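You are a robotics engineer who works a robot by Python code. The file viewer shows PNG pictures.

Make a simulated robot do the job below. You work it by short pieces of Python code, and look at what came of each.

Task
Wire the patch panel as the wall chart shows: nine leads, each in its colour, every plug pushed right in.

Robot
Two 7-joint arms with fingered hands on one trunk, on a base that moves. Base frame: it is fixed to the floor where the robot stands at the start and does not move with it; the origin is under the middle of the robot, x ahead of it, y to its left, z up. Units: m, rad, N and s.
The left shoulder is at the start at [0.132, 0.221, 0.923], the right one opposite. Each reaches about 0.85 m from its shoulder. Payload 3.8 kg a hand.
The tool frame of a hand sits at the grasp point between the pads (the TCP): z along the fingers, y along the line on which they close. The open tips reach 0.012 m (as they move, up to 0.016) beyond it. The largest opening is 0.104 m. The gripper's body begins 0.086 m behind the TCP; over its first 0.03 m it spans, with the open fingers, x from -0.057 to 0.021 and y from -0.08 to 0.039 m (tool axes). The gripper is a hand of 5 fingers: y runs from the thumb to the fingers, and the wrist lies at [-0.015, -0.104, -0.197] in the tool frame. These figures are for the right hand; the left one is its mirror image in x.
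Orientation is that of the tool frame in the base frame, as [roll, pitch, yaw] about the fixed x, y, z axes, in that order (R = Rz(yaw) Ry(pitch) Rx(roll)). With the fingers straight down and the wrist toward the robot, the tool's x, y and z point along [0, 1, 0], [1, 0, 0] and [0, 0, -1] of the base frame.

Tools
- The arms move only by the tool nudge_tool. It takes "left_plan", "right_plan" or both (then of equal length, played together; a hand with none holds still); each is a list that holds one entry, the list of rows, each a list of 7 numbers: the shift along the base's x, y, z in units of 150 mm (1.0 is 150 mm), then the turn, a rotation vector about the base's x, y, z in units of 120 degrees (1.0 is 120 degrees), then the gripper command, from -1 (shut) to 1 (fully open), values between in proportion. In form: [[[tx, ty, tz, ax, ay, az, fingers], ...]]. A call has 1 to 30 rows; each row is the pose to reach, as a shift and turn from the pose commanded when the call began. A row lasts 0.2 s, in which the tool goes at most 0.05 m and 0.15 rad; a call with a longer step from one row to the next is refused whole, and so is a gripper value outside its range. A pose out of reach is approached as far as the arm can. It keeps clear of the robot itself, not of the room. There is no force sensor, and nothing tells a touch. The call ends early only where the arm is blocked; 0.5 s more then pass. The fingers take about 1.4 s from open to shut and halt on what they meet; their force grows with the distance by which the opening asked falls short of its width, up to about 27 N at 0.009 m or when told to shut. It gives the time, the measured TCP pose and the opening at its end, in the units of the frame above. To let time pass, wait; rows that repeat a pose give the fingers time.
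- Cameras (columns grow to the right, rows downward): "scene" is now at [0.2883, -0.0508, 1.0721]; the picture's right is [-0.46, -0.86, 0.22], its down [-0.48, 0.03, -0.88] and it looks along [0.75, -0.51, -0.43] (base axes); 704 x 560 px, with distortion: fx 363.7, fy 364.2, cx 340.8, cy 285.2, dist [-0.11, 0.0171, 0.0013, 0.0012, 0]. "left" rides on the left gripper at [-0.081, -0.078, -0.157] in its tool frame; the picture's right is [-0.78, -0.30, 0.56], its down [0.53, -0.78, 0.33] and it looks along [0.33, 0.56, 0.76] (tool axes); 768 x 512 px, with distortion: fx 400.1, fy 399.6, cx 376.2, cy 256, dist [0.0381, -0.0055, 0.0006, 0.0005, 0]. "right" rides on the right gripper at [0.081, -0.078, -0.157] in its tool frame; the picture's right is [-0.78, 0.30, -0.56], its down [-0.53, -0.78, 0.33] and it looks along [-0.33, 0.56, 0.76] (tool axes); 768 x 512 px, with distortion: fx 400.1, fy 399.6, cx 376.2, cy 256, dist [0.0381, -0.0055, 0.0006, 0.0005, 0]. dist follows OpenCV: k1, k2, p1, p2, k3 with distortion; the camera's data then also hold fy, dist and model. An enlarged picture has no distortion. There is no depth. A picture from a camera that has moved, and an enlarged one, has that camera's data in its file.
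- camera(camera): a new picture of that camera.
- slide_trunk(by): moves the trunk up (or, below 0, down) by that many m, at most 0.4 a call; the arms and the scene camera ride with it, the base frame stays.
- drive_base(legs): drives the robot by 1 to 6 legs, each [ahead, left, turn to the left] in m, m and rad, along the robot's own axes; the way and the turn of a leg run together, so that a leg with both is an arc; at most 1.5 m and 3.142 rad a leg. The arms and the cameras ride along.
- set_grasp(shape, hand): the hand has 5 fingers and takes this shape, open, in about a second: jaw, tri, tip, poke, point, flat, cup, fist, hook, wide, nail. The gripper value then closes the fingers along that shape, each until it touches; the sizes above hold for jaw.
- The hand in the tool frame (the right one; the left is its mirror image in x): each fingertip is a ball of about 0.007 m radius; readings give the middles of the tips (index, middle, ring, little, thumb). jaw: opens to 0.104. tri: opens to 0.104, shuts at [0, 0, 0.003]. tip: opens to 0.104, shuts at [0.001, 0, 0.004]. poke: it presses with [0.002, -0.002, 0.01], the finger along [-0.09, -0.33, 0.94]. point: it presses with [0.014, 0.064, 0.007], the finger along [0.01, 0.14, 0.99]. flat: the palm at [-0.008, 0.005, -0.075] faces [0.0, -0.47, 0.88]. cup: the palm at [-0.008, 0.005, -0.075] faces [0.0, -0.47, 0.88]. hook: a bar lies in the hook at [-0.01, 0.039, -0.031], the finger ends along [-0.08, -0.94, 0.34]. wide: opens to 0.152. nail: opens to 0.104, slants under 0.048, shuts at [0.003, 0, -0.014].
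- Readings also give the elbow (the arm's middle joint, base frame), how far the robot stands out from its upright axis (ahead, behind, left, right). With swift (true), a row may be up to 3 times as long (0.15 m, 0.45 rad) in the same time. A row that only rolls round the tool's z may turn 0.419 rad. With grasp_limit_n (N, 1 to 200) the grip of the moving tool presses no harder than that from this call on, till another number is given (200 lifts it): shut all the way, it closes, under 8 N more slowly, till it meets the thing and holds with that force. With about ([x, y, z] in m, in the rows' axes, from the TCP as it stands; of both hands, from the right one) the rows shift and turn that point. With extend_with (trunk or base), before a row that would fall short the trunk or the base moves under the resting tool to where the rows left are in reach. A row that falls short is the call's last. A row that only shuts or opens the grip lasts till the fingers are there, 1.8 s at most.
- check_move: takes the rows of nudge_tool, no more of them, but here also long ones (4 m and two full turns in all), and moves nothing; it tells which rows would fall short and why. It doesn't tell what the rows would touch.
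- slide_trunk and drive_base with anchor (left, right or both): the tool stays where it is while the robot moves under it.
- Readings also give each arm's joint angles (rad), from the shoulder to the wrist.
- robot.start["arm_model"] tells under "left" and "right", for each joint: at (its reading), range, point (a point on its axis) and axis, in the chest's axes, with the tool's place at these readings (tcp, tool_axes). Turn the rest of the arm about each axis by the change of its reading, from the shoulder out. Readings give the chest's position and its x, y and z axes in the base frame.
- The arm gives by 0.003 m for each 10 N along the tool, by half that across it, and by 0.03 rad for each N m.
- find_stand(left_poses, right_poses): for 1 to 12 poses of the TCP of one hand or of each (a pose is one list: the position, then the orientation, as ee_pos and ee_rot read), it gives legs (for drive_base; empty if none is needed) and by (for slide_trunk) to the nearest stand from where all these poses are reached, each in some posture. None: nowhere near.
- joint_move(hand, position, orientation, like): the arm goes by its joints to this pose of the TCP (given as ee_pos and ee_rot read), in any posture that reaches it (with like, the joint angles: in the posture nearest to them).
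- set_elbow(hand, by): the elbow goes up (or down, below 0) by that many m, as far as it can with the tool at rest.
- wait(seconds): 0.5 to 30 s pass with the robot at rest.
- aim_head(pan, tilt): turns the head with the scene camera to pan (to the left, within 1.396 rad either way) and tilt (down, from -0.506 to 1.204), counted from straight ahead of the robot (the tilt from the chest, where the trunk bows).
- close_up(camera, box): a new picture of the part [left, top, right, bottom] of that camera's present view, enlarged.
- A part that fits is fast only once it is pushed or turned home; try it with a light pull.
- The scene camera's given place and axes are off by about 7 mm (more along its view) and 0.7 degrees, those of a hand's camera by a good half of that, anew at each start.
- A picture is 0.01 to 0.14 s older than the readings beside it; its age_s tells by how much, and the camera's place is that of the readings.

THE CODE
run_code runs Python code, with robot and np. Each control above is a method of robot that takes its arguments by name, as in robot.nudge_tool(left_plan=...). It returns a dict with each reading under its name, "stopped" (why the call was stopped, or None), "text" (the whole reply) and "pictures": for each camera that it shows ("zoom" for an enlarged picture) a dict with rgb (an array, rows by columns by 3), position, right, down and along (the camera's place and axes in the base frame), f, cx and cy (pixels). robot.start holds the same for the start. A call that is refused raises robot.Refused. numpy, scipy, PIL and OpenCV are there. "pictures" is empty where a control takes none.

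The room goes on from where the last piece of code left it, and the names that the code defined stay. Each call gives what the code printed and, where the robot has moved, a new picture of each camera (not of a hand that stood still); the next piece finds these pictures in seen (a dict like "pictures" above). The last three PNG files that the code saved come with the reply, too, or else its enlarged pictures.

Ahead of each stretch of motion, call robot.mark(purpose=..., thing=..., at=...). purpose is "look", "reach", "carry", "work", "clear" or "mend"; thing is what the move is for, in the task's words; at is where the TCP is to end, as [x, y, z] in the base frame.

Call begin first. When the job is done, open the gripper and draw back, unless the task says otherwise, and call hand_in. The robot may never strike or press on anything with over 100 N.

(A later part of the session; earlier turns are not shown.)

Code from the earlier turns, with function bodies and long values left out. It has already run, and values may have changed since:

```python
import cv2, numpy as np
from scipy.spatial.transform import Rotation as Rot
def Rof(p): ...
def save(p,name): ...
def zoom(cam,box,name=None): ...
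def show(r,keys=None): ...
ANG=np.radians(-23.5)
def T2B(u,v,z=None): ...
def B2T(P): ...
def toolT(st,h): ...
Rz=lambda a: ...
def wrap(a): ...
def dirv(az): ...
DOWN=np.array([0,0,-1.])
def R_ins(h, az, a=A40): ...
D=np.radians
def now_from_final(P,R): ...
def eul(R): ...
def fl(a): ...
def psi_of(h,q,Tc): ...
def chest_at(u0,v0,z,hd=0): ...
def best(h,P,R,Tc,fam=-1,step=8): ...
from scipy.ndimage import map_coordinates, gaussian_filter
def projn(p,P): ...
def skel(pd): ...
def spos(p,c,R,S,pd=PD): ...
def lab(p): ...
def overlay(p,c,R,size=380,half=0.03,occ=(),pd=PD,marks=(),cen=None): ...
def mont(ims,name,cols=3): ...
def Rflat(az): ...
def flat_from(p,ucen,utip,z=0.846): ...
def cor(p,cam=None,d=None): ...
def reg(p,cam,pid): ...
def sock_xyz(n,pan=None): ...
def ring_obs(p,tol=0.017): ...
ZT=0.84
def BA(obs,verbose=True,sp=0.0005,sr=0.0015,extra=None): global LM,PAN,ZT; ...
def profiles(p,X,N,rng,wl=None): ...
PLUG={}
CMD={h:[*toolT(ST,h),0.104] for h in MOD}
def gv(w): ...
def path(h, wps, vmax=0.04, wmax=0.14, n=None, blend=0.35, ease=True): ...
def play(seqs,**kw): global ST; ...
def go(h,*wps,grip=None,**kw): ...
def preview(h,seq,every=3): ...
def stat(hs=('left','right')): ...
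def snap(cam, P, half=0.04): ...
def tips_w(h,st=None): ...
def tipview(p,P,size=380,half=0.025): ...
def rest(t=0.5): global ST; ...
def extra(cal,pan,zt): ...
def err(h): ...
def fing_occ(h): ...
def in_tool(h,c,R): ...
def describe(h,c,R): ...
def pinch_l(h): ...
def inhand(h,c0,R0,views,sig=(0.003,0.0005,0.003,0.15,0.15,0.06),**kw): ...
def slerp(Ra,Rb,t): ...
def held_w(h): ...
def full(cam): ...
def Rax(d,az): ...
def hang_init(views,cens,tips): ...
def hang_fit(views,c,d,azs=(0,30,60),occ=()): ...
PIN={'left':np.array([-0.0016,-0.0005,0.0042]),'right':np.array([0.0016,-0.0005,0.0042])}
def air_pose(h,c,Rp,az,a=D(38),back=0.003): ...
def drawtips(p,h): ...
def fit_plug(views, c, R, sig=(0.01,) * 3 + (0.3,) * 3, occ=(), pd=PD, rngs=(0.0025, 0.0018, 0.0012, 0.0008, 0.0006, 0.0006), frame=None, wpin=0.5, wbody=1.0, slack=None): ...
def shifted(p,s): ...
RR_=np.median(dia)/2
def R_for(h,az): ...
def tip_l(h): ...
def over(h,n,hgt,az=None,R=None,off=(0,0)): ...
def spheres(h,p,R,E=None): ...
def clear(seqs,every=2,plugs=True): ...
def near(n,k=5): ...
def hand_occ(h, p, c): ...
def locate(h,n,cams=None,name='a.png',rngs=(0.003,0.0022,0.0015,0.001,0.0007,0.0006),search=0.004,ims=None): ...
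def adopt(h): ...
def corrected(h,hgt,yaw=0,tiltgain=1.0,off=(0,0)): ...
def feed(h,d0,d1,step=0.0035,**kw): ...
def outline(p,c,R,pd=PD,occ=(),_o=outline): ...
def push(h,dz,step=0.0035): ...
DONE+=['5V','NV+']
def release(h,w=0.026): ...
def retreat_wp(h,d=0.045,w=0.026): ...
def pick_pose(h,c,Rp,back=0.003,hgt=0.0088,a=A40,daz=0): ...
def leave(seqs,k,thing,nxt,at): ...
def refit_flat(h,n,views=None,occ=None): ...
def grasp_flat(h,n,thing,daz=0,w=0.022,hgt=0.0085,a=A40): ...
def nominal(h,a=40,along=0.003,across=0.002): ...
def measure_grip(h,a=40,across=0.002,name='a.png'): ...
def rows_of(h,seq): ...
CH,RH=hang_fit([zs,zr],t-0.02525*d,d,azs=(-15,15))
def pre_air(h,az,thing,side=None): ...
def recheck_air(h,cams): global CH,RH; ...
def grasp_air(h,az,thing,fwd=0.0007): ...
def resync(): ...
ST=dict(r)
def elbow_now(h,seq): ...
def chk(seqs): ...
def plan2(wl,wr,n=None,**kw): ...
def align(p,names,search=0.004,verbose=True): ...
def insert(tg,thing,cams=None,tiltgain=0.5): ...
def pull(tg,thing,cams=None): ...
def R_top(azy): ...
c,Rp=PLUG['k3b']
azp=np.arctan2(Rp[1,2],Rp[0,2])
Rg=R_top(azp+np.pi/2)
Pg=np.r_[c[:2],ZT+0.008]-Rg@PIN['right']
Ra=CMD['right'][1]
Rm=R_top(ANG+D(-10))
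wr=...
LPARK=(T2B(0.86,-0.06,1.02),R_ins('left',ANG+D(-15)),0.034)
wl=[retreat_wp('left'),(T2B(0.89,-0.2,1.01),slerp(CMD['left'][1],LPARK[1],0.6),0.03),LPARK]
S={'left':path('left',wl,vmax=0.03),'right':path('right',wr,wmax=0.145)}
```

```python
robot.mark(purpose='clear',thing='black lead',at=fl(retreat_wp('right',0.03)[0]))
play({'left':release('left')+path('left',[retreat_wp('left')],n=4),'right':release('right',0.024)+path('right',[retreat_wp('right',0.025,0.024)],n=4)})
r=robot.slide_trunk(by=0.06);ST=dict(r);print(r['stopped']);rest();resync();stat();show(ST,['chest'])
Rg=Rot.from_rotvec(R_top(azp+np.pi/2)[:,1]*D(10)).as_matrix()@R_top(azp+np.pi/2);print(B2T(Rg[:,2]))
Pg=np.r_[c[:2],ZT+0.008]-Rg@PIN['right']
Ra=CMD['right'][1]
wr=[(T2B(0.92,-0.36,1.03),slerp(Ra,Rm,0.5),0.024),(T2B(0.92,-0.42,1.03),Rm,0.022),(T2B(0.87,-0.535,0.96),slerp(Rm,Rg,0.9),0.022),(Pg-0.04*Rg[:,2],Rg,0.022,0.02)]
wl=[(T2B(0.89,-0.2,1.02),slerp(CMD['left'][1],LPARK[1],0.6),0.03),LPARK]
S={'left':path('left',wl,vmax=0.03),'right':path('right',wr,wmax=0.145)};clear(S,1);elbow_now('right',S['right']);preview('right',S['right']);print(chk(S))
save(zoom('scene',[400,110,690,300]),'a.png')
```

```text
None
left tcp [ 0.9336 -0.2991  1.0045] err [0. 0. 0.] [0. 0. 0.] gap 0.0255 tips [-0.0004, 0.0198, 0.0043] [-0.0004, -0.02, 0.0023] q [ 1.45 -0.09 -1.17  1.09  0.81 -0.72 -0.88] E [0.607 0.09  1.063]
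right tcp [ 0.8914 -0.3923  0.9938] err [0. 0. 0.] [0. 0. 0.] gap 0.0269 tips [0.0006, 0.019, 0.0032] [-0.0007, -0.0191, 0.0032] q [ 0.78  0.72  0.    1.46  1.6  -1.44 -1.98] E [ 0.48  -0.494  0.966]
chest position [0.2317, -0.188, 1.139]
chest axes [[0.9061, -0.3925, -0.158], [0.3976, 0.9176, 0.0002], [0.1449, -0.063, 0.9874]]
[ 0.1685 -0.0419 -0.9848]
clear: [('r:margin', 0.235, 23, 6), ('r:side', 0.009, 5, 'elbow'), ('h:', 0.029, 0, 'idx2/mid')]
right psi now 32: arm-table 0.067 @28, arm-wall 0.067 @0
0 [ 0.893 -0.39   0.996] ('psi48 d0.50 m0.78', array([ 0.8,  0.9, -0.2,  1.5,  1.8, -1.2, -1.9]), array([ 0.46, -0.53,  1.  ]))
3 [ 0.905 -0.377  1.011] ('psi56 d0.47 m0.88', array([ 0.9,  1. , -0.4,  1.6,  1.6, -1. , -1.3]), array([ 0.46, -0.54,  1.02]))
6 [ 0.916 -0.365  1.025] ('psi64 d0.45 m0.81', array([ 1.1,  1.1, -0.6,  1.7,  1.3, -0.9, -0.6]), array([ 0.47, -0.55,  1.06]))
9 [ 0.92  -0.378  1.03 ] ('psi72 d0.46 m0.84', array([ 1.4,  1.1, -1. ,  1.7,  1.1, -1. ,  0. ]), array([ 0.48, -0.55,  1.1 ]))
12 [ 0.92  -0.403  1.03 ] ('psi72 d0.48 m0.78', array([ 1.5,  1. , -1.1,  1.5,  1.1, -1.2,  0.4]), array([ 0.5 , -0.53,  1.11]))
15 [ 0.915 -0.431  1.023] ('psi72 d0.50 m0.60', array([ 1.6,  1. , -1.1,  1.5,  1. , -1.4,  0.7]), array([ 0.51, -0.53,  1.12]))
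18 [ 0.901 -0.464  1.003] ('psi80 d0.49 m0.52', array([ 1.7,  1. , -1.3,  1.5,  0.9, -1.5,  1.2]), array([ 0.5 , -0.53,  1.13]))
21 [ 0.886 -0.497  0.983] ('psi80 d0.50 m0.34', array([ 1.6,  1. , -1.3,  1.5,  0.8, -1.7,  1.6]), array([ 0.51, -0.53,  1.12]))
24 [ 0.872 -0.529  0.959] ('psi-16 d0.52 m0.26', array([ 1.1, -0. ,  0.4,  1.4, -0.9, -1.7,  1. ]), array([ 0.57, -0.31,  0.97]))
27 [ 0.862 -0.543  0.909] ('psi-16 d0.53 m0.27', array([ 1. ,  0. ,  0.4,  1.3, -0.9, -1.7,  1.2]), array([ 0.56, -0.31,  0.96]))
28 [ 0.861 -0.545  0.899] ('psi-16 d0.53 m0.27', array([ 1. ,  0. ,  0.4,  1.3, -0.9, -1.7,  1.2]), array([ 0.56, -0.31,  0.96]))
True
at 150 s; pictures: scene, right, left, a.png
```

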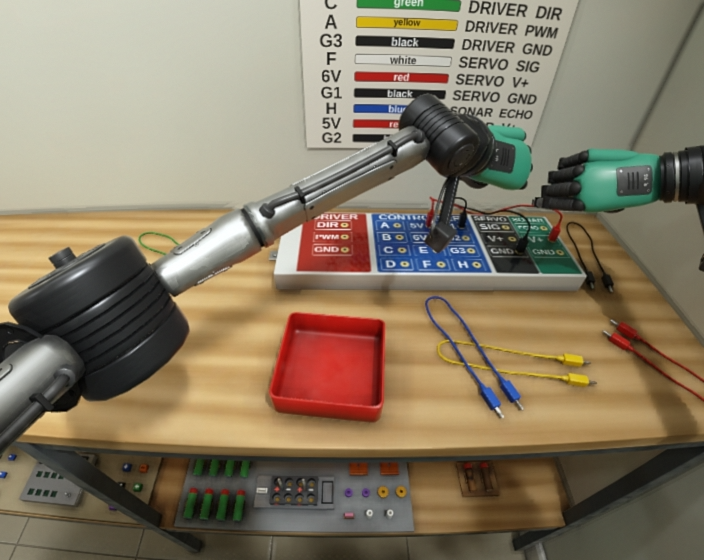

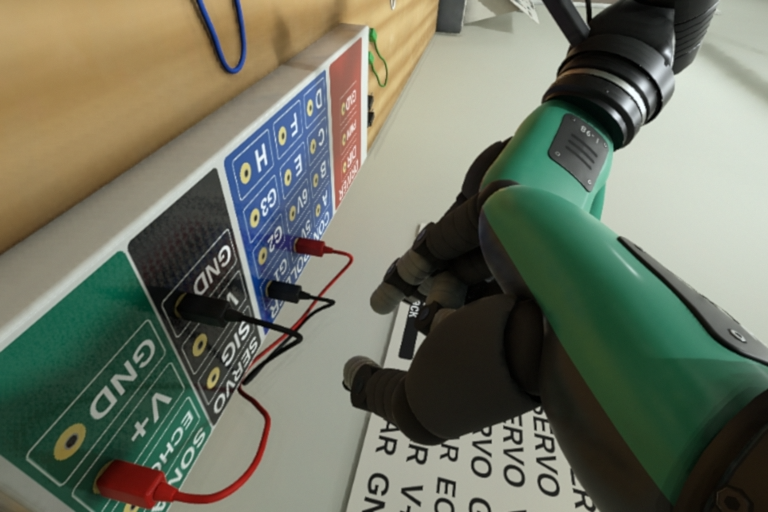

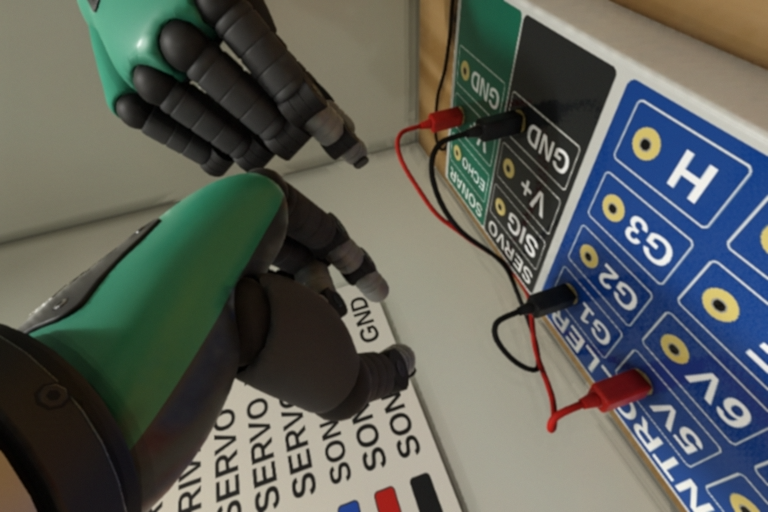

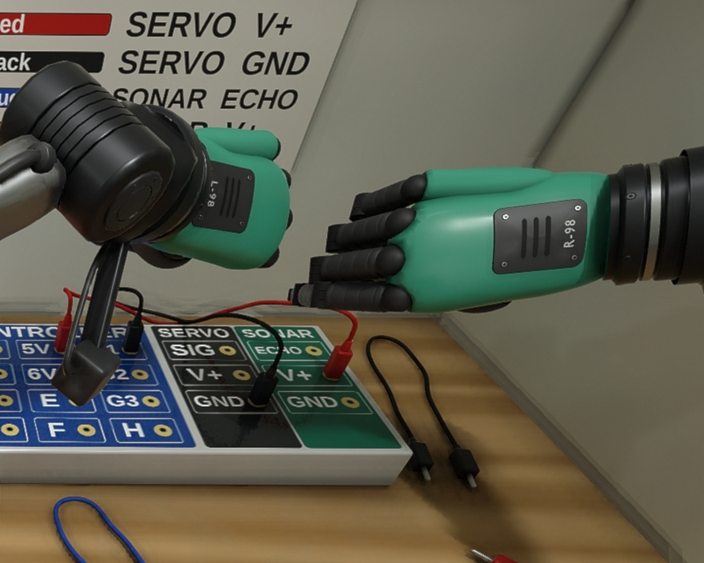

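```python
LPARK=(T2B(0.85,-0.05,1.06),R_ins('left',ANG+D(-15)),0.034)
wl=[(T2B(0.89,-0.2,1.03),slerp(CMD['left'][1],LPARK[1],0.6),0.03),LPARK];S['left']=path('left',wl,vmax=0.035)
robot.mark(purpose='reach',thing='black lead in the corner, first plug',at=fl(Pg))
play(S);rest();stat()
ims=refit_flat('right','k3b',views=[snap('right',PLUG['k3b'][0],0.04),snap('scene',PLUG['k3b'][0],0.03)]);mont(ims,'a.png')
```

```text
left tcp [ 0.8497 -0.0488  1.0613] err [0.2 1.2 1.3] [-4.  6.  2.] gap 0.0332 tips [-0.0002, 0.0243, 0.0038] [-0.0005, -0.0236, 0.0028] q [ 1.38  0.75 -0.96  1.85  1.47 -0.96 -1.16] E [0.545 0.322 1.067]
right tcp [ 0.858  -0.5439  0.8981] err [-2.   1.6 -1.3] [ 2. -1.  5.] gap 0.0238 tips [0.0002, 0.0187, 0.004] [-0.0007, -0.0191, 0.0032] q [ 0.92  0.44 -0.13  1.32 -0.27 -1.96  1.56] E [ 0.532 -0.42   0.961]
k3b [ 0.8691 -0.5477  0.8551] moved [ 0.6 -1.7 -0. ] az 164.1 [0.3, 0.57]
at 158 s; pictures: scene, right, left, a.png
```

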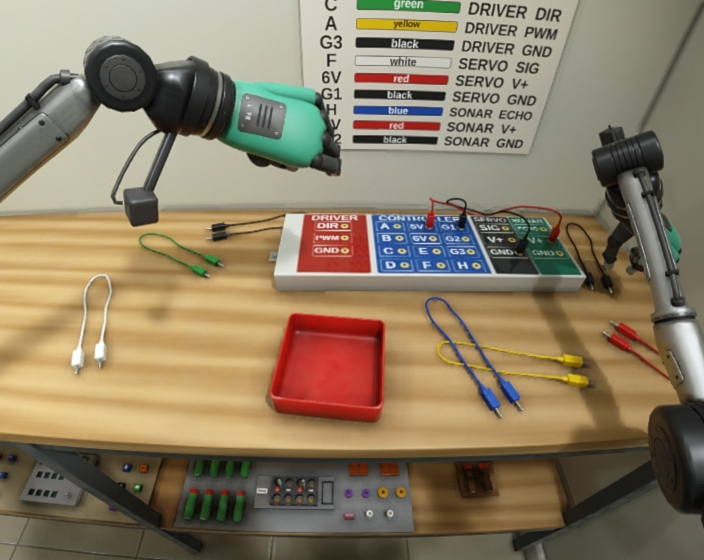

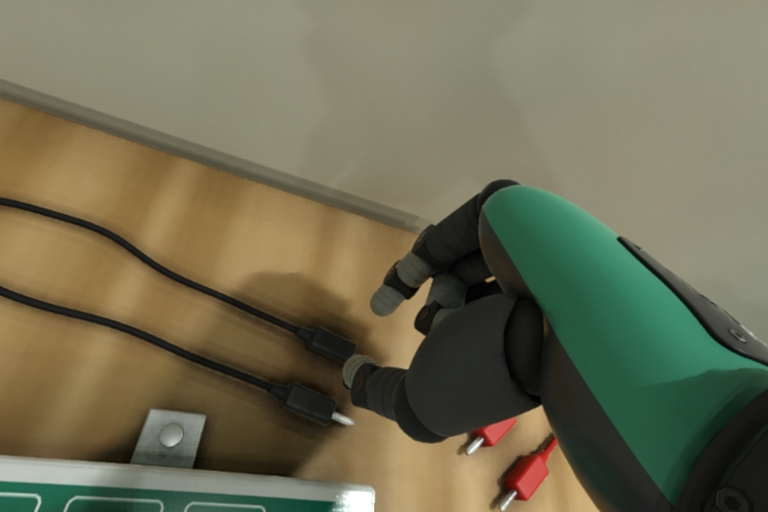

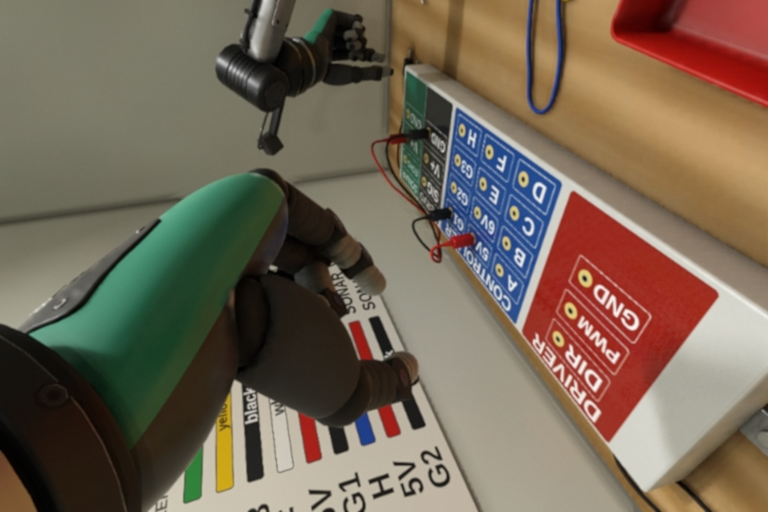

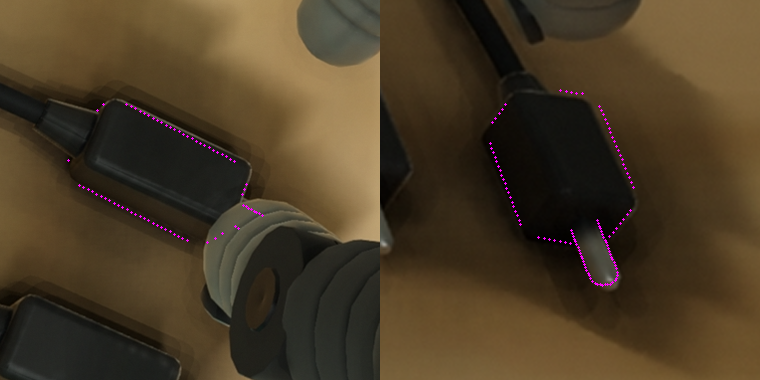

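```python
c=PLUG['k3b'][0];Pg=np.r_[c[:2],ZT+0.0075]-Rg@PIN['right'];Pc=Pg-0.6*err('right')
robot.mark(purpose='reach',thing='black lead in the corner, first plug',at=fl(Pg))
play({'right':path('right',[(Pc,Rg,0.019)],vmax=0.014)+[(Pc,Rg,0.019),(Pc,Rg,0.0)]},grasp_limit_n=15);rest();stat(['right'])
save(snap('right',c,0.03),'a.png')
Rb=R_ins('right',ANG+D(0),D(45));P0=CMD['right'][0]
wr=[(P0+[0,0,0.05],Rg,0,0.02),(T2B(0.88,-0.52,1.05),slerp(Rg,Rm,0.35),0),(T2B(0.89,-0.47,1.24),Rm,0),(T2B(0.89,-0.42,1.34),slerp(Rm,Rb,0.5),0),(T2B(0.90,-0.20,1.37),Rb,0,0.03)]
seq=path('right',wr,wmax=0.145);clear({'right':seq},1);elbow_now('right',seq);preview('right',seq);print(chk({'right':seq}))
```

```text
right tcp [ 0.8677 -0.5475  0.8621] err [-1.2  1.4  1.9] [ 2. -2.  2.] gap 0.0061 tips [0.0007, 0.0089, 0.0043] [-0.0061, -0.0102, 0.002] q [ 0.91  0.43 -0.14  1.23 -0.26 -1.87  1.61] E [ 0.531 -0.416  0.956]
clear: [('r:margin', 0.229, 5, 6), ('r:reach', 0.029, 28, ''), ('r:panel', 0.024, 0, 'th1'), ('r:side', 0.026, 7, 'elbow')]
right psi now 24: arm-table 0.053 @0, arm-wall 0.107 @11
0 [ 0.869 -0.548  0.87 ] ('psi-8 d0.54 m0.28', array([ 1. ,  0.1,  0.3,  1.2, -0.8, -1.7,  1.3]), array([ 0.55, -0.34,  0.95]))
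3 [ 0.872 -0.541  0.945] ('psi-16 d0.53 m0.27', array([ 1.1,  0. ,  0.4,  1.3, -0.9, -1.7,  1.1]), array([ 0.57, -0.32,  0.97]))
6 [ 0.879 -0.52   1.045] ('psi80 d0.51 m0.26', array([ 1.8,  1. , -1.4,  1.4,  0.9, -1.7,  1.5]), array([ 0.51, -0.53,  1.15]))
9 [ 0.884 -0.5    1.125] ('psi72 d0.52 m0.31', array([ 1.9,  1. , -1.2,  1.4,  0.9, -1.7,  1.1]), array([ 0.51, -0.53,  1.17]))
12 [ 0.888 -0.48   1.202] ('psi64 d0.55 m0.34', array([ 2. ,  0.9, -1.1,  1.2,  1.1, -1.7,  0.5]), array([ 0.52, -0.51,  1.2 ]))
15 [ 0.89  -0.458  1.263] ('psi56 d0.57 m0.35', array([ 2.1,  0.8, -1. ,  1. ,  1.2, -1.7,  0.1]), array([ 0.54, -0.48,  1.22]))
18 [ 0.89  -0.435  1.309] ('psi48 d0.57 m0.38', array([ 2.1,  0.7, -0.9,  1. ,  1.2, -1.6, -0.3]), array([ 0.54, -0.47,  1.23]))
21 [ 0.891 -0.39   1.343] ('psi48 d0.58 m0.43', array([ 2.1,  0.7, -0.9,  0.9,  1.4, -1.6, -0.6]), array([ 0.54, -0.46,  1.25]))
24 [ 0.895 -0.303  1.356] ('psi48 d0.57 m0.45', array([ 2.1,  0.5, -0.8,  1. ,  1.4, -1.6, -0.9]), array([ 0.56, -0.43,  1.25]))
27 [ 0.899 -0.215  1.368] ('psi56 d0.59 m0.51', array([ 2.2,  0.4, -0.9,  0.9,  1.6, -1.5, -1.2]), array([ 0.57, -0.39,  1.27]))
28 [ 0.9  -0.2   1.37] ('psi56 d0.59 m0.51', array([ 2.2,  0.4, -0.9,  0.8,  1.6, -1.5, -1.2]), array([ 0.57, -0.38,  1.27]))
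True
at 160 s; pictures: scene, right, a.png
```

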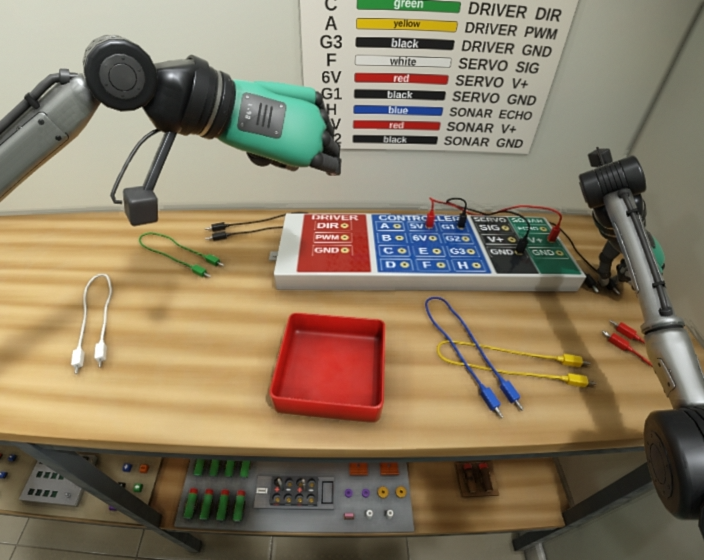

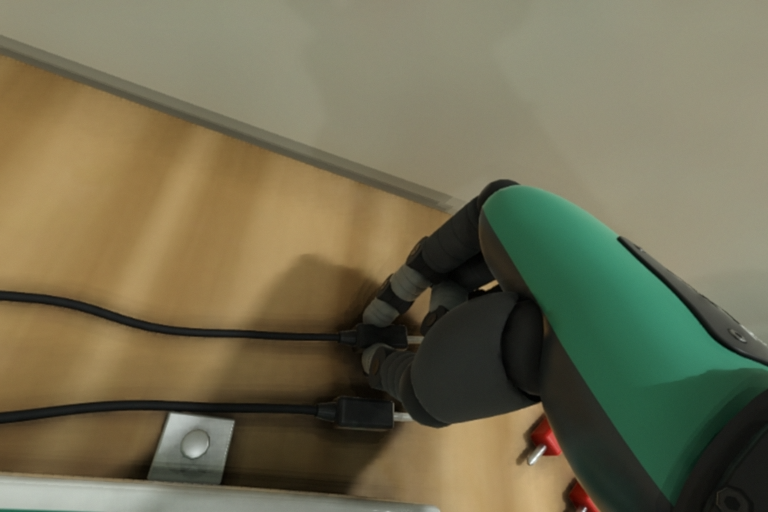

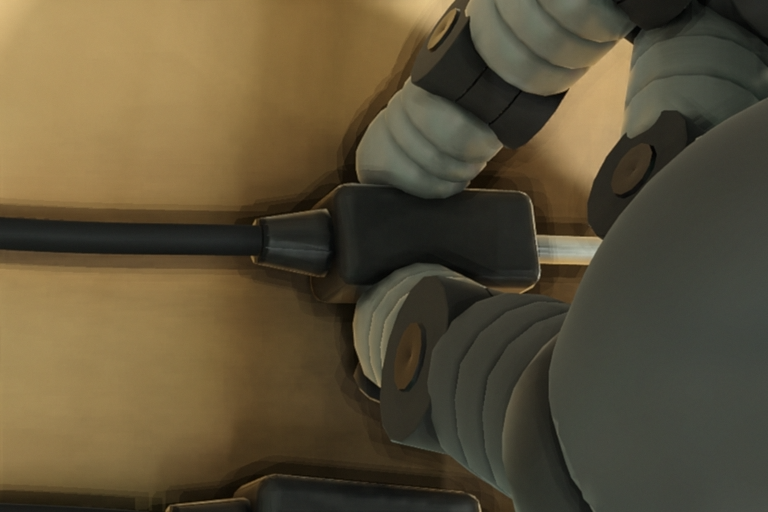

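```python
wr=[(P0+[0,0,0.05],Rg,0,0.02),(T2B(0.875,-0.53,1.05),slerp(Rg,Rm,0.35),0),(T2B(0.87,-0.51,1.25),Rm,0),(T2B(0.865,-0.44,1.35),slerp(Rm,Rb,0.5),0),(T2B(0.90,-0.20,1.375),Rb,0,0.028)]
seq=path('right',wr,wmax=0.145);clear({'right':seq},1);elbow_now('right',seq)
if chk({'right':seq}):
    robot.mark(purpose='carry',thing='black lead from the corner',at=fl(seq[-1][0]))
    play({'right':seq});rest(3.0);stat(['right']);save(full('left'),'a.png')
```

```text
clear: [('r:margin', 0.232, 5, 6), ('r:reach', 0.026, 30, ''), ('r:panel', 0.024, 0, 'th1'), ('r:side', 0.02, 9, 'elbow')]
right psi now 24: arm-table 0.053 @0, arm-wall 0.089 @12
right tcp [ 0.8995 -0.1988  1.3763] err [-0.   1.3  1.3] [-1.  2. -2.] gap 0.007 tips [0.0022, 0.0095, 0.003] [-0.0077, -0.0117, 0.0018] q [ 2.05  0.2  -0.44  0.82  1.13 -1.69 -1.26] E [ 0.59  -0.348  1.254]
at 171 s; pictures: scene, right, a.png
```

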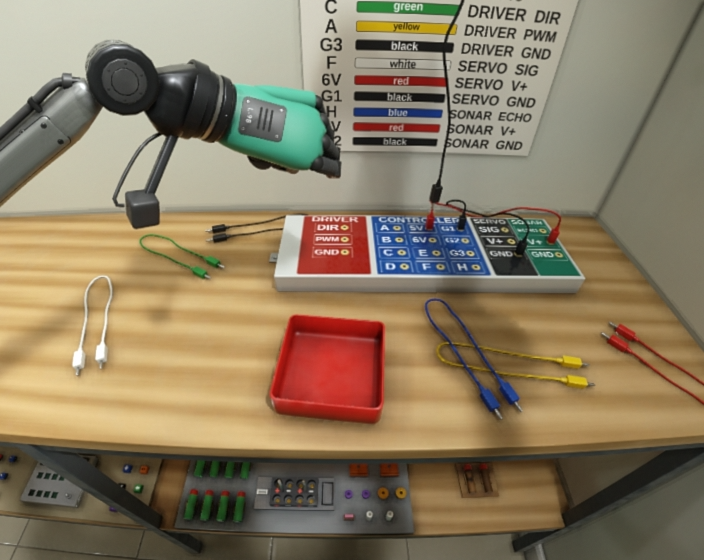

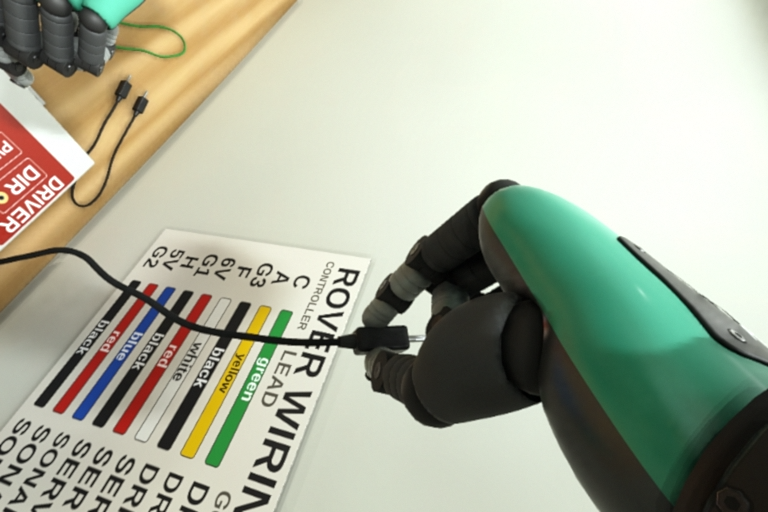

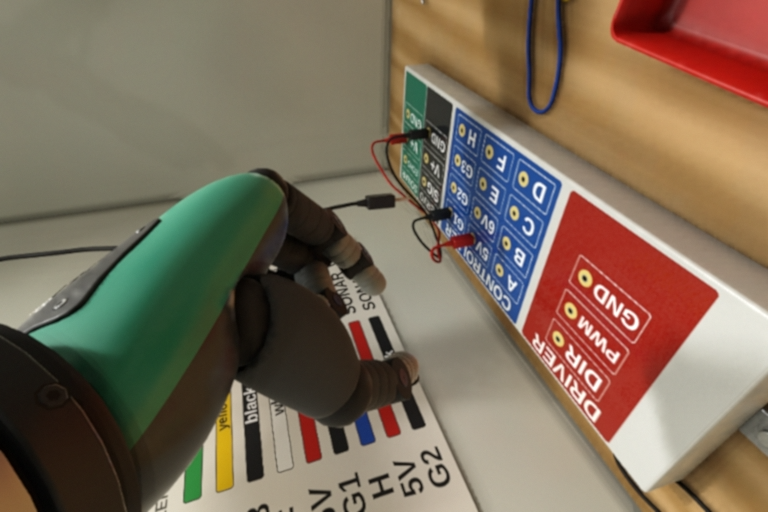

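```python
def find_hang(obs,azs=(0,30,60),name='a.png'):
    # obs: {cam:(centre px, tip px)} in the plain pictures
    global CH,RH
    ps=[full(c) for c in obs];c,d=hang_init(ps,[o[0] for o in obs.values()],[o[1] for o in obs.values()])
    vs=[snap(cam,c,0.035) for cam in obs];d=d/np.linalg.norm(d)*0.5+DOWN*0.5;out=[]
    for az in azs:
        cc,R,inl=fit_plug(vs,c,Rax(d,ANG+D(az)),(0.003,0.003,0.003,0.2,0.2,0.4),wpin=0.7,rngs=(0.004,0.003,0.002,0.0012,0.0008,0.0006),slack=[0.0005]*len(vs));out.append((sum(inl),cc,R,inl,fit_plug.shift))
    _,CH,RH,inl,sh=max(out,key=lambda o:o[0])
    print('hang',B2T(CH),'axis',B2T(RH[:,2]),'face az',[(round((np.degrees(np.arctan2(o[2][1,0],o[2][0,0])-ANG)+45)%90-45),round(o[0],2)) for o in out],inl)
    mont([overlay(shifted(v,sh.get(i,(0,0))),CH,RH) for i,v in enumerate(vs)],name)
find_hang({'scene':((436,192),(433,205)),'left':((381,202),(405,199))})
```

```text
tri [ 0.8909 -0.2195  1.0072] [0.3 0.3 0.8 0.8]
hang [ 0.8879 -0.2169  1.0105] axis [ 0.0121 -0.027  -0.9996] face az [(19, 0.71), (36, 1.01), (20, 0.64)] [0.48, 0.53]
at 172 s; pictures: a.png
```

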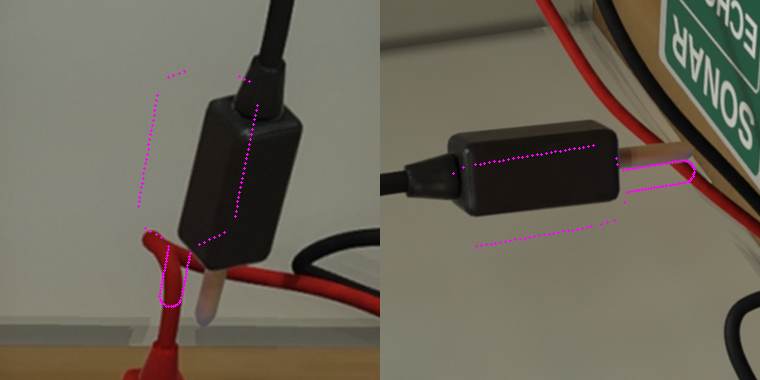

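```python
def crop(p,cen,half=0.03,size=380):
    u=projn(p,cen)[0];sc=p['f']/((cen-p['position'])@Rof(p)[:,2]);k=size/(2*half*sc)
    M=np.array([[k,0,size/2-k*u[0]],[0,k,size/2-k*u[1]]]);q=dict(p);q.pop('lab',None)
    q['rgb']=cv2.warpAffine(p['rgb'],M,(size,size),flags=cv2.INTER_CUBIC);q['f']=p['f']*k;q['fy']=p.get('fy',p['f'])*k;q['cx']=p['cx']*k+M[0,2];q['cy']=p['cy']*k+M[1,2];return q
X=CH.copy();ims=[]
for k in range(3):
    vs=[snap(c,X,0.035) for c in('scene','left')];cr=[crop(v,X) for v in vs];ims.append(np.vstack([c['rgb'] for c in cr]))
    if k<2: rest(0.8)
save(np.hstack(ims),'a.png')
```

```text
at 174 s; pictures: scene, a.png
```

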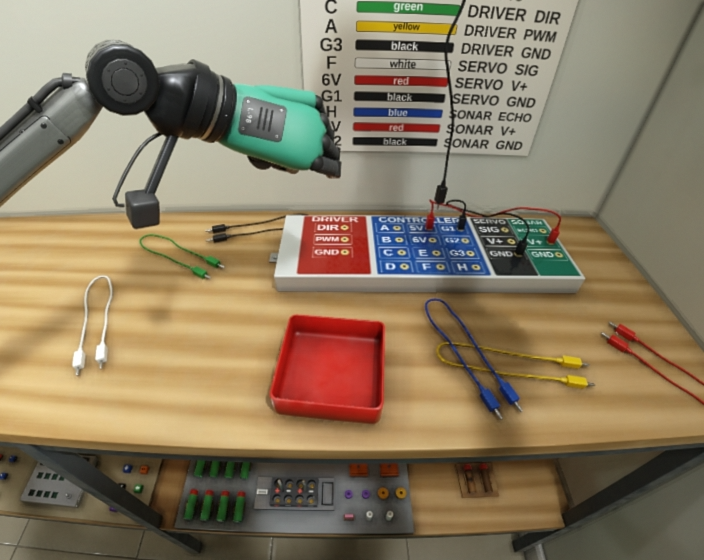

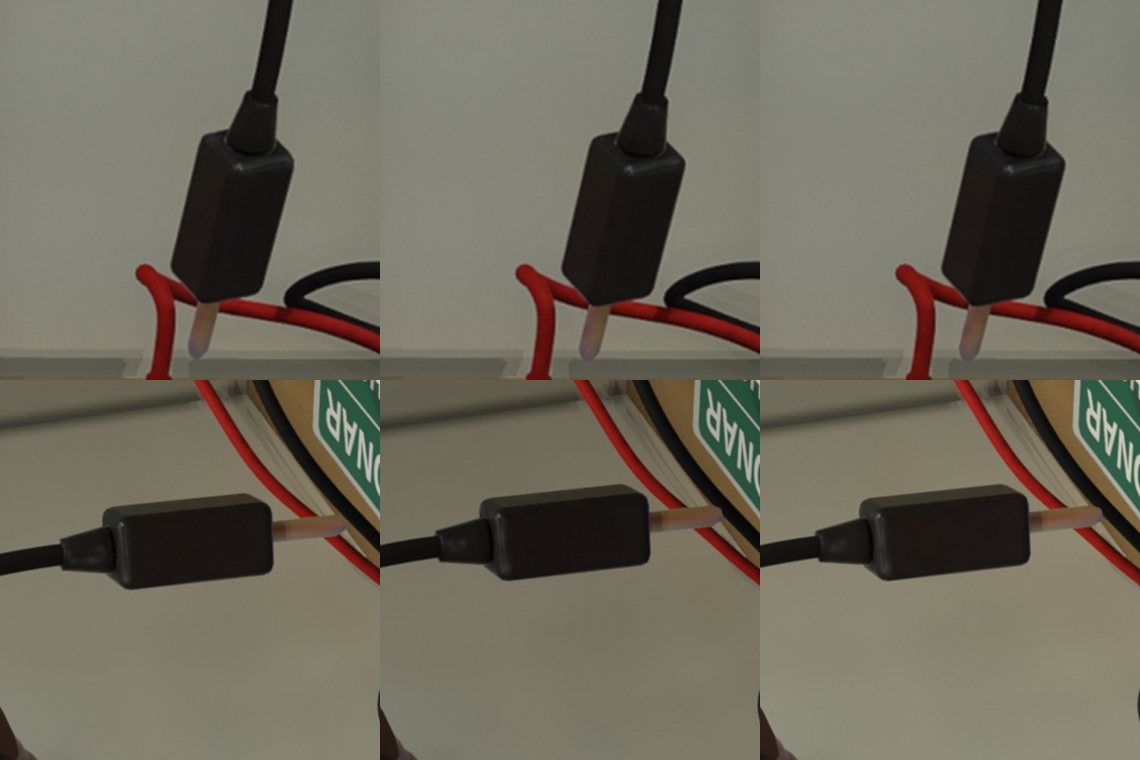

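```python
def fit_hang(vs,cr,cens,tips,azs=(0,30,60),name='a.png'):
    global CH,RH
    c,d=hang_init(cr,cens,tips);out=[]
    for az in azs:
        cc,R,inl=fit_plug(vs,c,Rax(d,ANG+D(az)),(0.002,0.002,0.002,0.15,0.15,0.4),wpin=0.7,slack=[0.0005]*len(vs));out.append((sum(inl),cc,R,inl,fit_plug.shift))
    _,CH,RH,inl,sh=max(out,key=lambda o:o[0])
    print('hang',B2T(CH),'axis',B2T(RH[:,2]),'face az',[(round((np.degrees(np.arctan2(o[2][1,0],o[2][0,0])-ANG)+45)%90-45),round(o[0],2)) for o in out],inl)
    mont([overlay(shifted(v,sh.get(i,(0,0))),CH,RH) for i,v in enumerate(vs)],name)
fit_hang(vs,cr,[(243,220),(185,153)],[(208,354),(335,136)],name='b.png')
for az in (-65,25):
    P,R,f=air_pose('left',CH,RH,ANG+D(az));print(az,np.degrees(np.arctan2(f[1],f[0])-ANG));preview('left',[(P-0.035*f,R,0),(P,R,0)],1)
```

```text
tri [ 0.8857 -0.2254  1.0078] [1.1 1.1 0.9 0.9]
hang [ 0.8864 -0.2256  1.0063] axis [ 0.0496  0.0034 -0.9988] face az [(20, 1.72), (20, 1.7), (41, 1.64)] [0.94, 0.78]
-65 -70.15399168297317
0 [ 0.873 -0.191  1.012] ('psi48 d0.61 m0.37', array([ 1.5, -0. , -0.9,  0.6,  1.9, -1.6, -2.5]), array([0.62, 0.11, 1.1 ]))
1 [ 0.885 -0.224  1.013] NONE
25 19.88337584562956
0 [ 0.852 -0.238  1.011] ('psi80 d0.48 m0.47', array([ 1.6,  0.1, -1.4,  1.6,  0.4, -1.2,  0.1]), array([0.62, 0.13, 1.1 ]))
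1 [ 0.885 -0.227  1.013] ('psi72 d0.50 m0.47', array([ 1.5,  0.1, -1.3,  1.5,  0.4, -1.2, -0.1]), array([0.61, 0.13, 1.08]))
at 174 s; pictures: b.png
```

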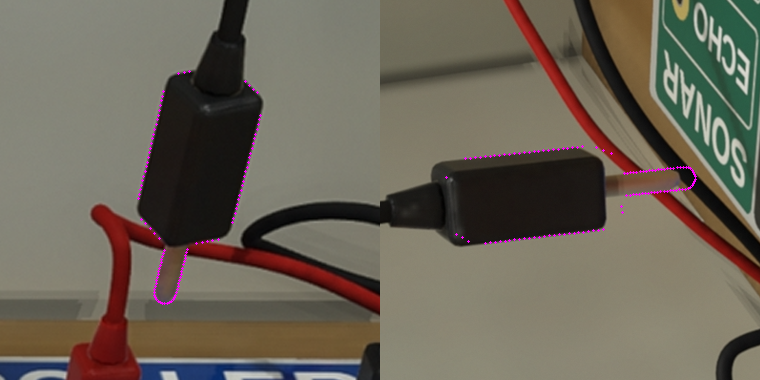

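```python
pre_air('left',20,'black lead from the corner, second plug',side=0.04);recheck_air('left',['left'])
```

```text
clear: []
left tcp [ 0.8522 -0.2379  1.0107] err [ 0.6  0.2 -0.5] [-2.  2.  3.] gap 0.0328 tips [0.0008, 0.023, 0.0039] [-0.0005, -0.0236, 0.0028] q [ 1.42  0.03 -1.26  1.58  0.31 -1.27 -0.09] E [0.607 0.124 1.052]
moved [ 0.2 -2.   1.3] axis [ 0.0486 -0.0052 -0.9988] face 17 [0.97]
at 176 s; pictures: scene, left, a.png
```

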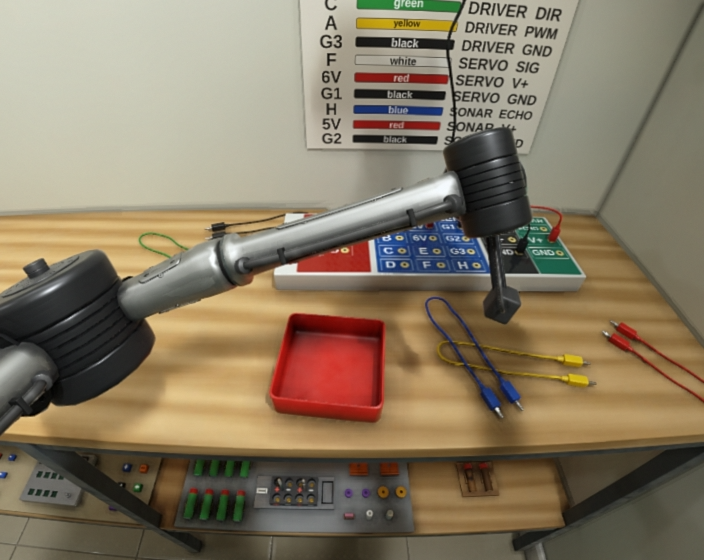

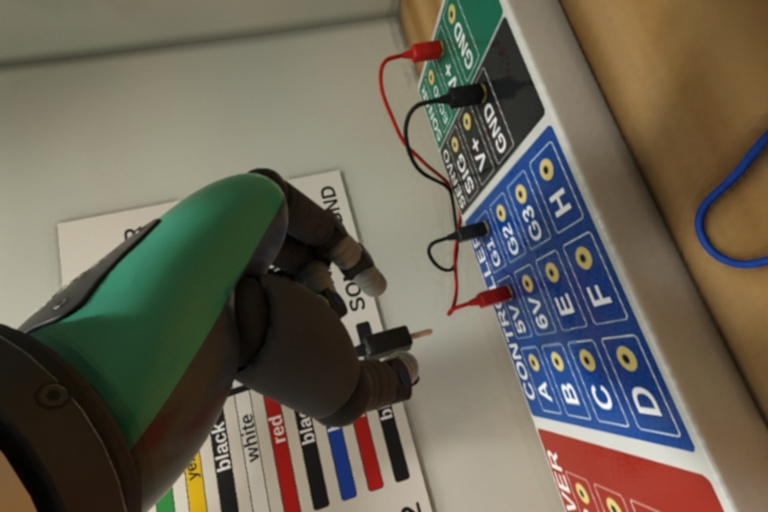

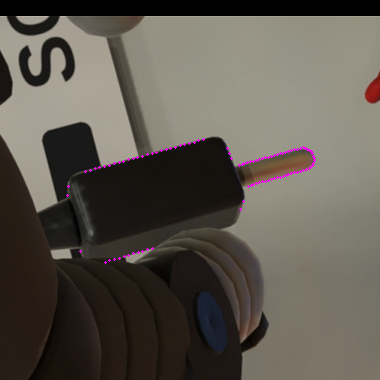

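```python
grasp_air('left',18,'black lead from the corner, second plug',fwd=0.0)
LHANG=(T2B(0.86,-0.08,1.35),R_ins('left',ANG+D(0)),0)
Rr=slerp(CMD['right'][1],Rm,0.6)
wl=[(T2B(0.87,-0.09,1.10),R_ins('left',ANG+D(10)),0),(T2B(0.86,-0.06,1.25),LHANG[1],0),LHANG]
wr=[(T2B(0.92,-0.27,1.27),slerp(CMD['right'][1],Rr,0.4),0),(T2B(0.92,-0.26,1.14),Rr,0),(T2B(0.91,-0.17,1.10),Rr,0)]
S=plan2(wl,wr,vmax=0.032)
```

```text
left tcp [ 0.8842 -0.2283  1.0149] err [-0.1  0.4  0.5] [-1.  3.  2.] gap 0.0083 tips [-0.0008, 0.0099, 0.0039] [-0.0001, -0.0111, 0.0022] q [ 1.43  0.06 -1.23  1.51  0.38 -1.15 -0.19] E [0.611 0.134 1.056]
in tool c [-6.7  0.1  4.8] a 38.5 side -2.5 roll -0.5 tip [-27.8  -1.1  21.6]
 inl [0.99] pinch [-0.5 -0.6  3. ] along 5.9 across -2.5
clear: []
left psi now 65: arm-table 0.138 @0, arm-wall 0.512 @0
right psi now 27: arm-table 0.104 @14, arm-wall 0.161 @5
rows 15 span [0.34, 0.28, 0.24, 0.21, 0.2, 0.22, 0.24, 0.27] ok True
at 179 s; pictures: scene, left, a.png
```

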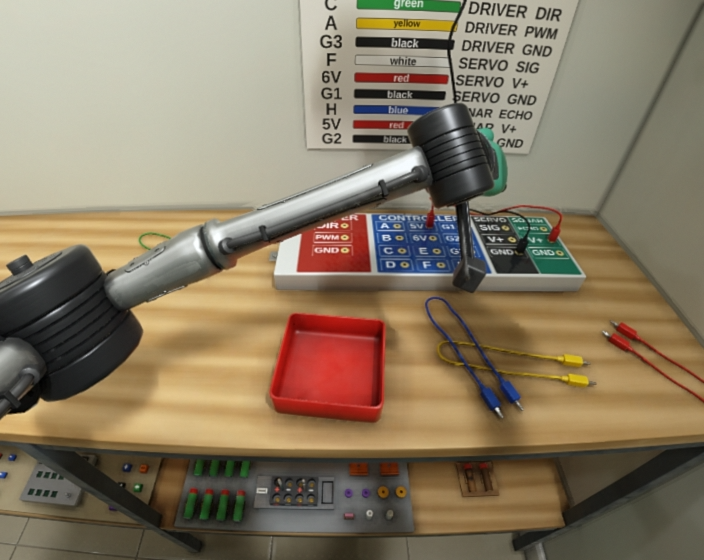

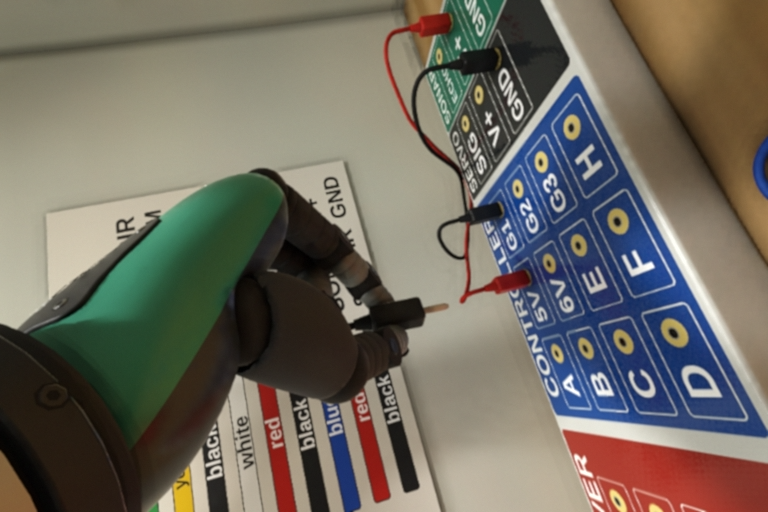

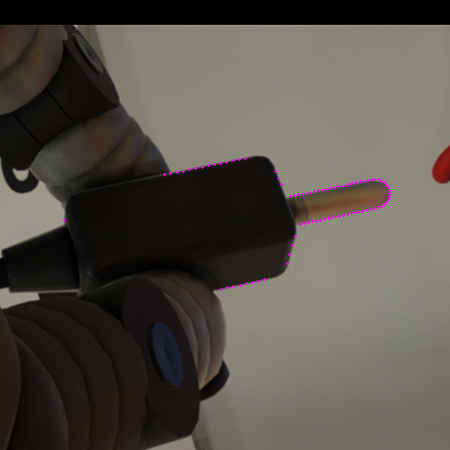

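```python
wr=[(T2B(0.92,-0.27,1.28),slerp(CMD['right'][1],Rr,0.4),0),(T2B(0.92,-0.26,1.17),Rr,0),(T2B(0.91,-0.16,1.135),Rr,0)]
S=plan2(wl,wr,vmax=0.032)
if plan2.ok:
    robot.mark(purpose='carry',thing='black lead: hang it from the left hand for a plugging grip',at=fl(S['right'][-1][0]))
    play(S);stat()
```

```text
clear: [('h:', 0.05, 11, 'idx2/cam')]
left psi now 65: arm-table 0.138 @0, arm-wall 0.512 @0
right psi now 27: arm-table 0.131 @14, arm-wall 0.164 @5
rows 15 span [0.34, 0.28, 0.25, 0.22, 0.2, 0.2, 0.21, 0.23] ok True
left tcp [ 0.8593 -0.0822  1.3502] err [-1.5 -1.7  0.2] [2. 7. 4.] gap 0.0083 tips [-0.0008, 0.0099, 0.0039] [-0.0001, -0.0111, 0.0022] q [ 2.01  0.24 -0.78  1.22  1.3  -1.46 -0.9 ] E [0.596 0.194 1.234]
right tcp [ 0.9085 -0.1594  1.1358] err [-1.1  1.1  0.8] [ 2.  6. -2.] gap 0.007 tips [0.0022, 0.0088, 0.0048] [-0.0077, -0.0117, 0.0018] q [ 1.46  0.27 -0.64  1.53  0.6  -1.65  0.1 ] E [ 0.61  -0.361  1.08 ]
at 183 s; pictures: scene, right, left
```

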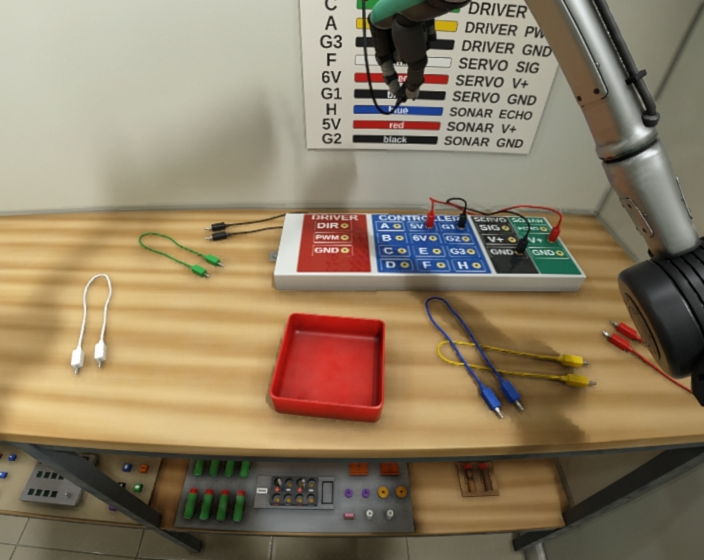

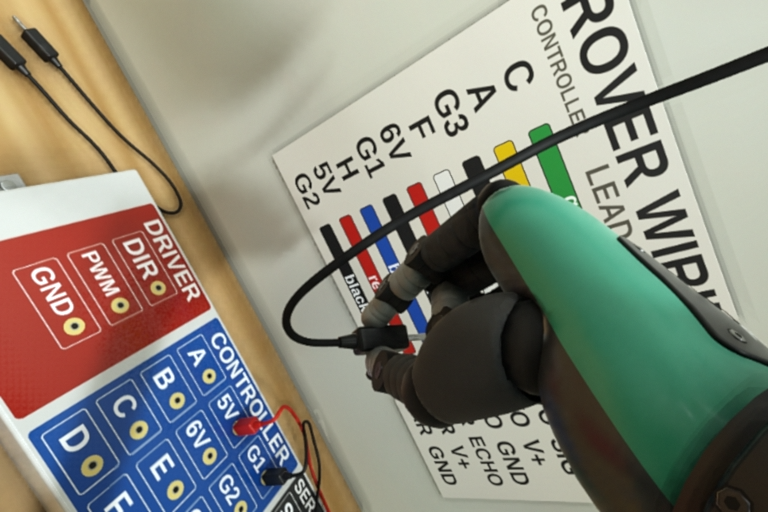

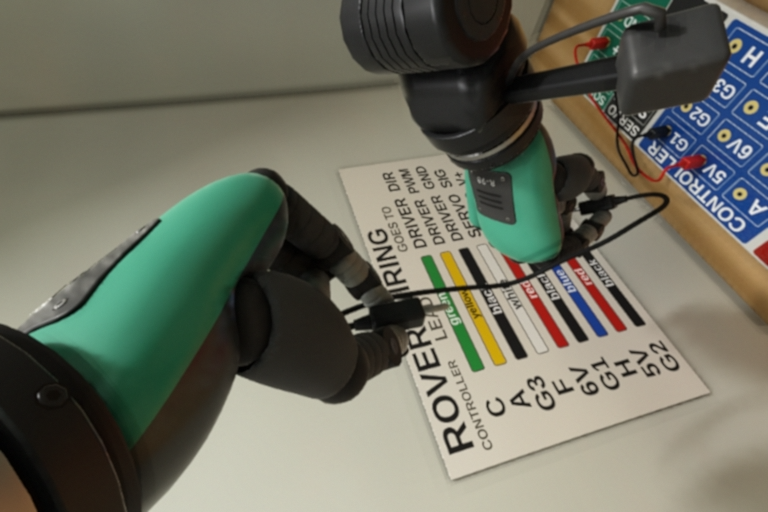

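```python
save(snap('left',held_w('left')[0],0.04),'a.png')
pr=full('right');print(projn(pr,held_w('left')[0]))
```

```text
[[-6725.593   5059.0935]]
at 183 s; pictures: a.png
```

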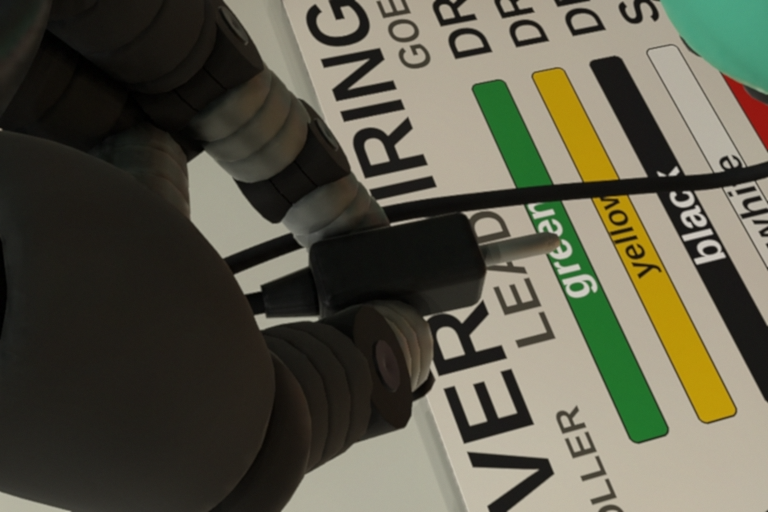

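```python
RPARK=(T2B(0.865,-0.24,1.09),R_ins('right',ANG+D(15)),0.034)
s=path('right',[(T2B(0.885,-0.22,1.135),slerp(Rr,RPARK[1],0.3),0.034),RPARK],vmax=0.025);clear({'right':s});elbow_now('right',s)
robot.mark(purpose='reach',thing='black lead: hanging plug, for a plugging grip',at=fl(RPARK[0]))
play({'right':release('right',0.03)+s});rest(5.0);stat(['right'])
def look_hang(X,cams=('scene','right'),half=0.05,size=450):
    global vs,cr
    vs=[snap(c,X,half*1.05) for c in cams];cr=[crop(v,X,half,size) for v in vs];save(np.hstack([c['rgb'] for c in cr]),'a.png')
look_hang(T2B(0.9,-0.095,1.06))
```

```text
clear: []
right psi now 42: arm-table 0.109 @9, arm-wall 0.073 @10
right tcp [ 0.8635 -0.2381  1.0901] err [-0.7  2.3  0.1] [ 0. -2.  0.] gap 0.0352 tips [-0.0003, 0.0238, 0.0041] [0.0004, -0.024, 0.0031] q [ 1.06  0.67 -0.32  1.75  1.48 -1.4  -1.47] E [ 0.53  -0.474  1.009]
at 192 s; pictures: scene, right, a.png
```

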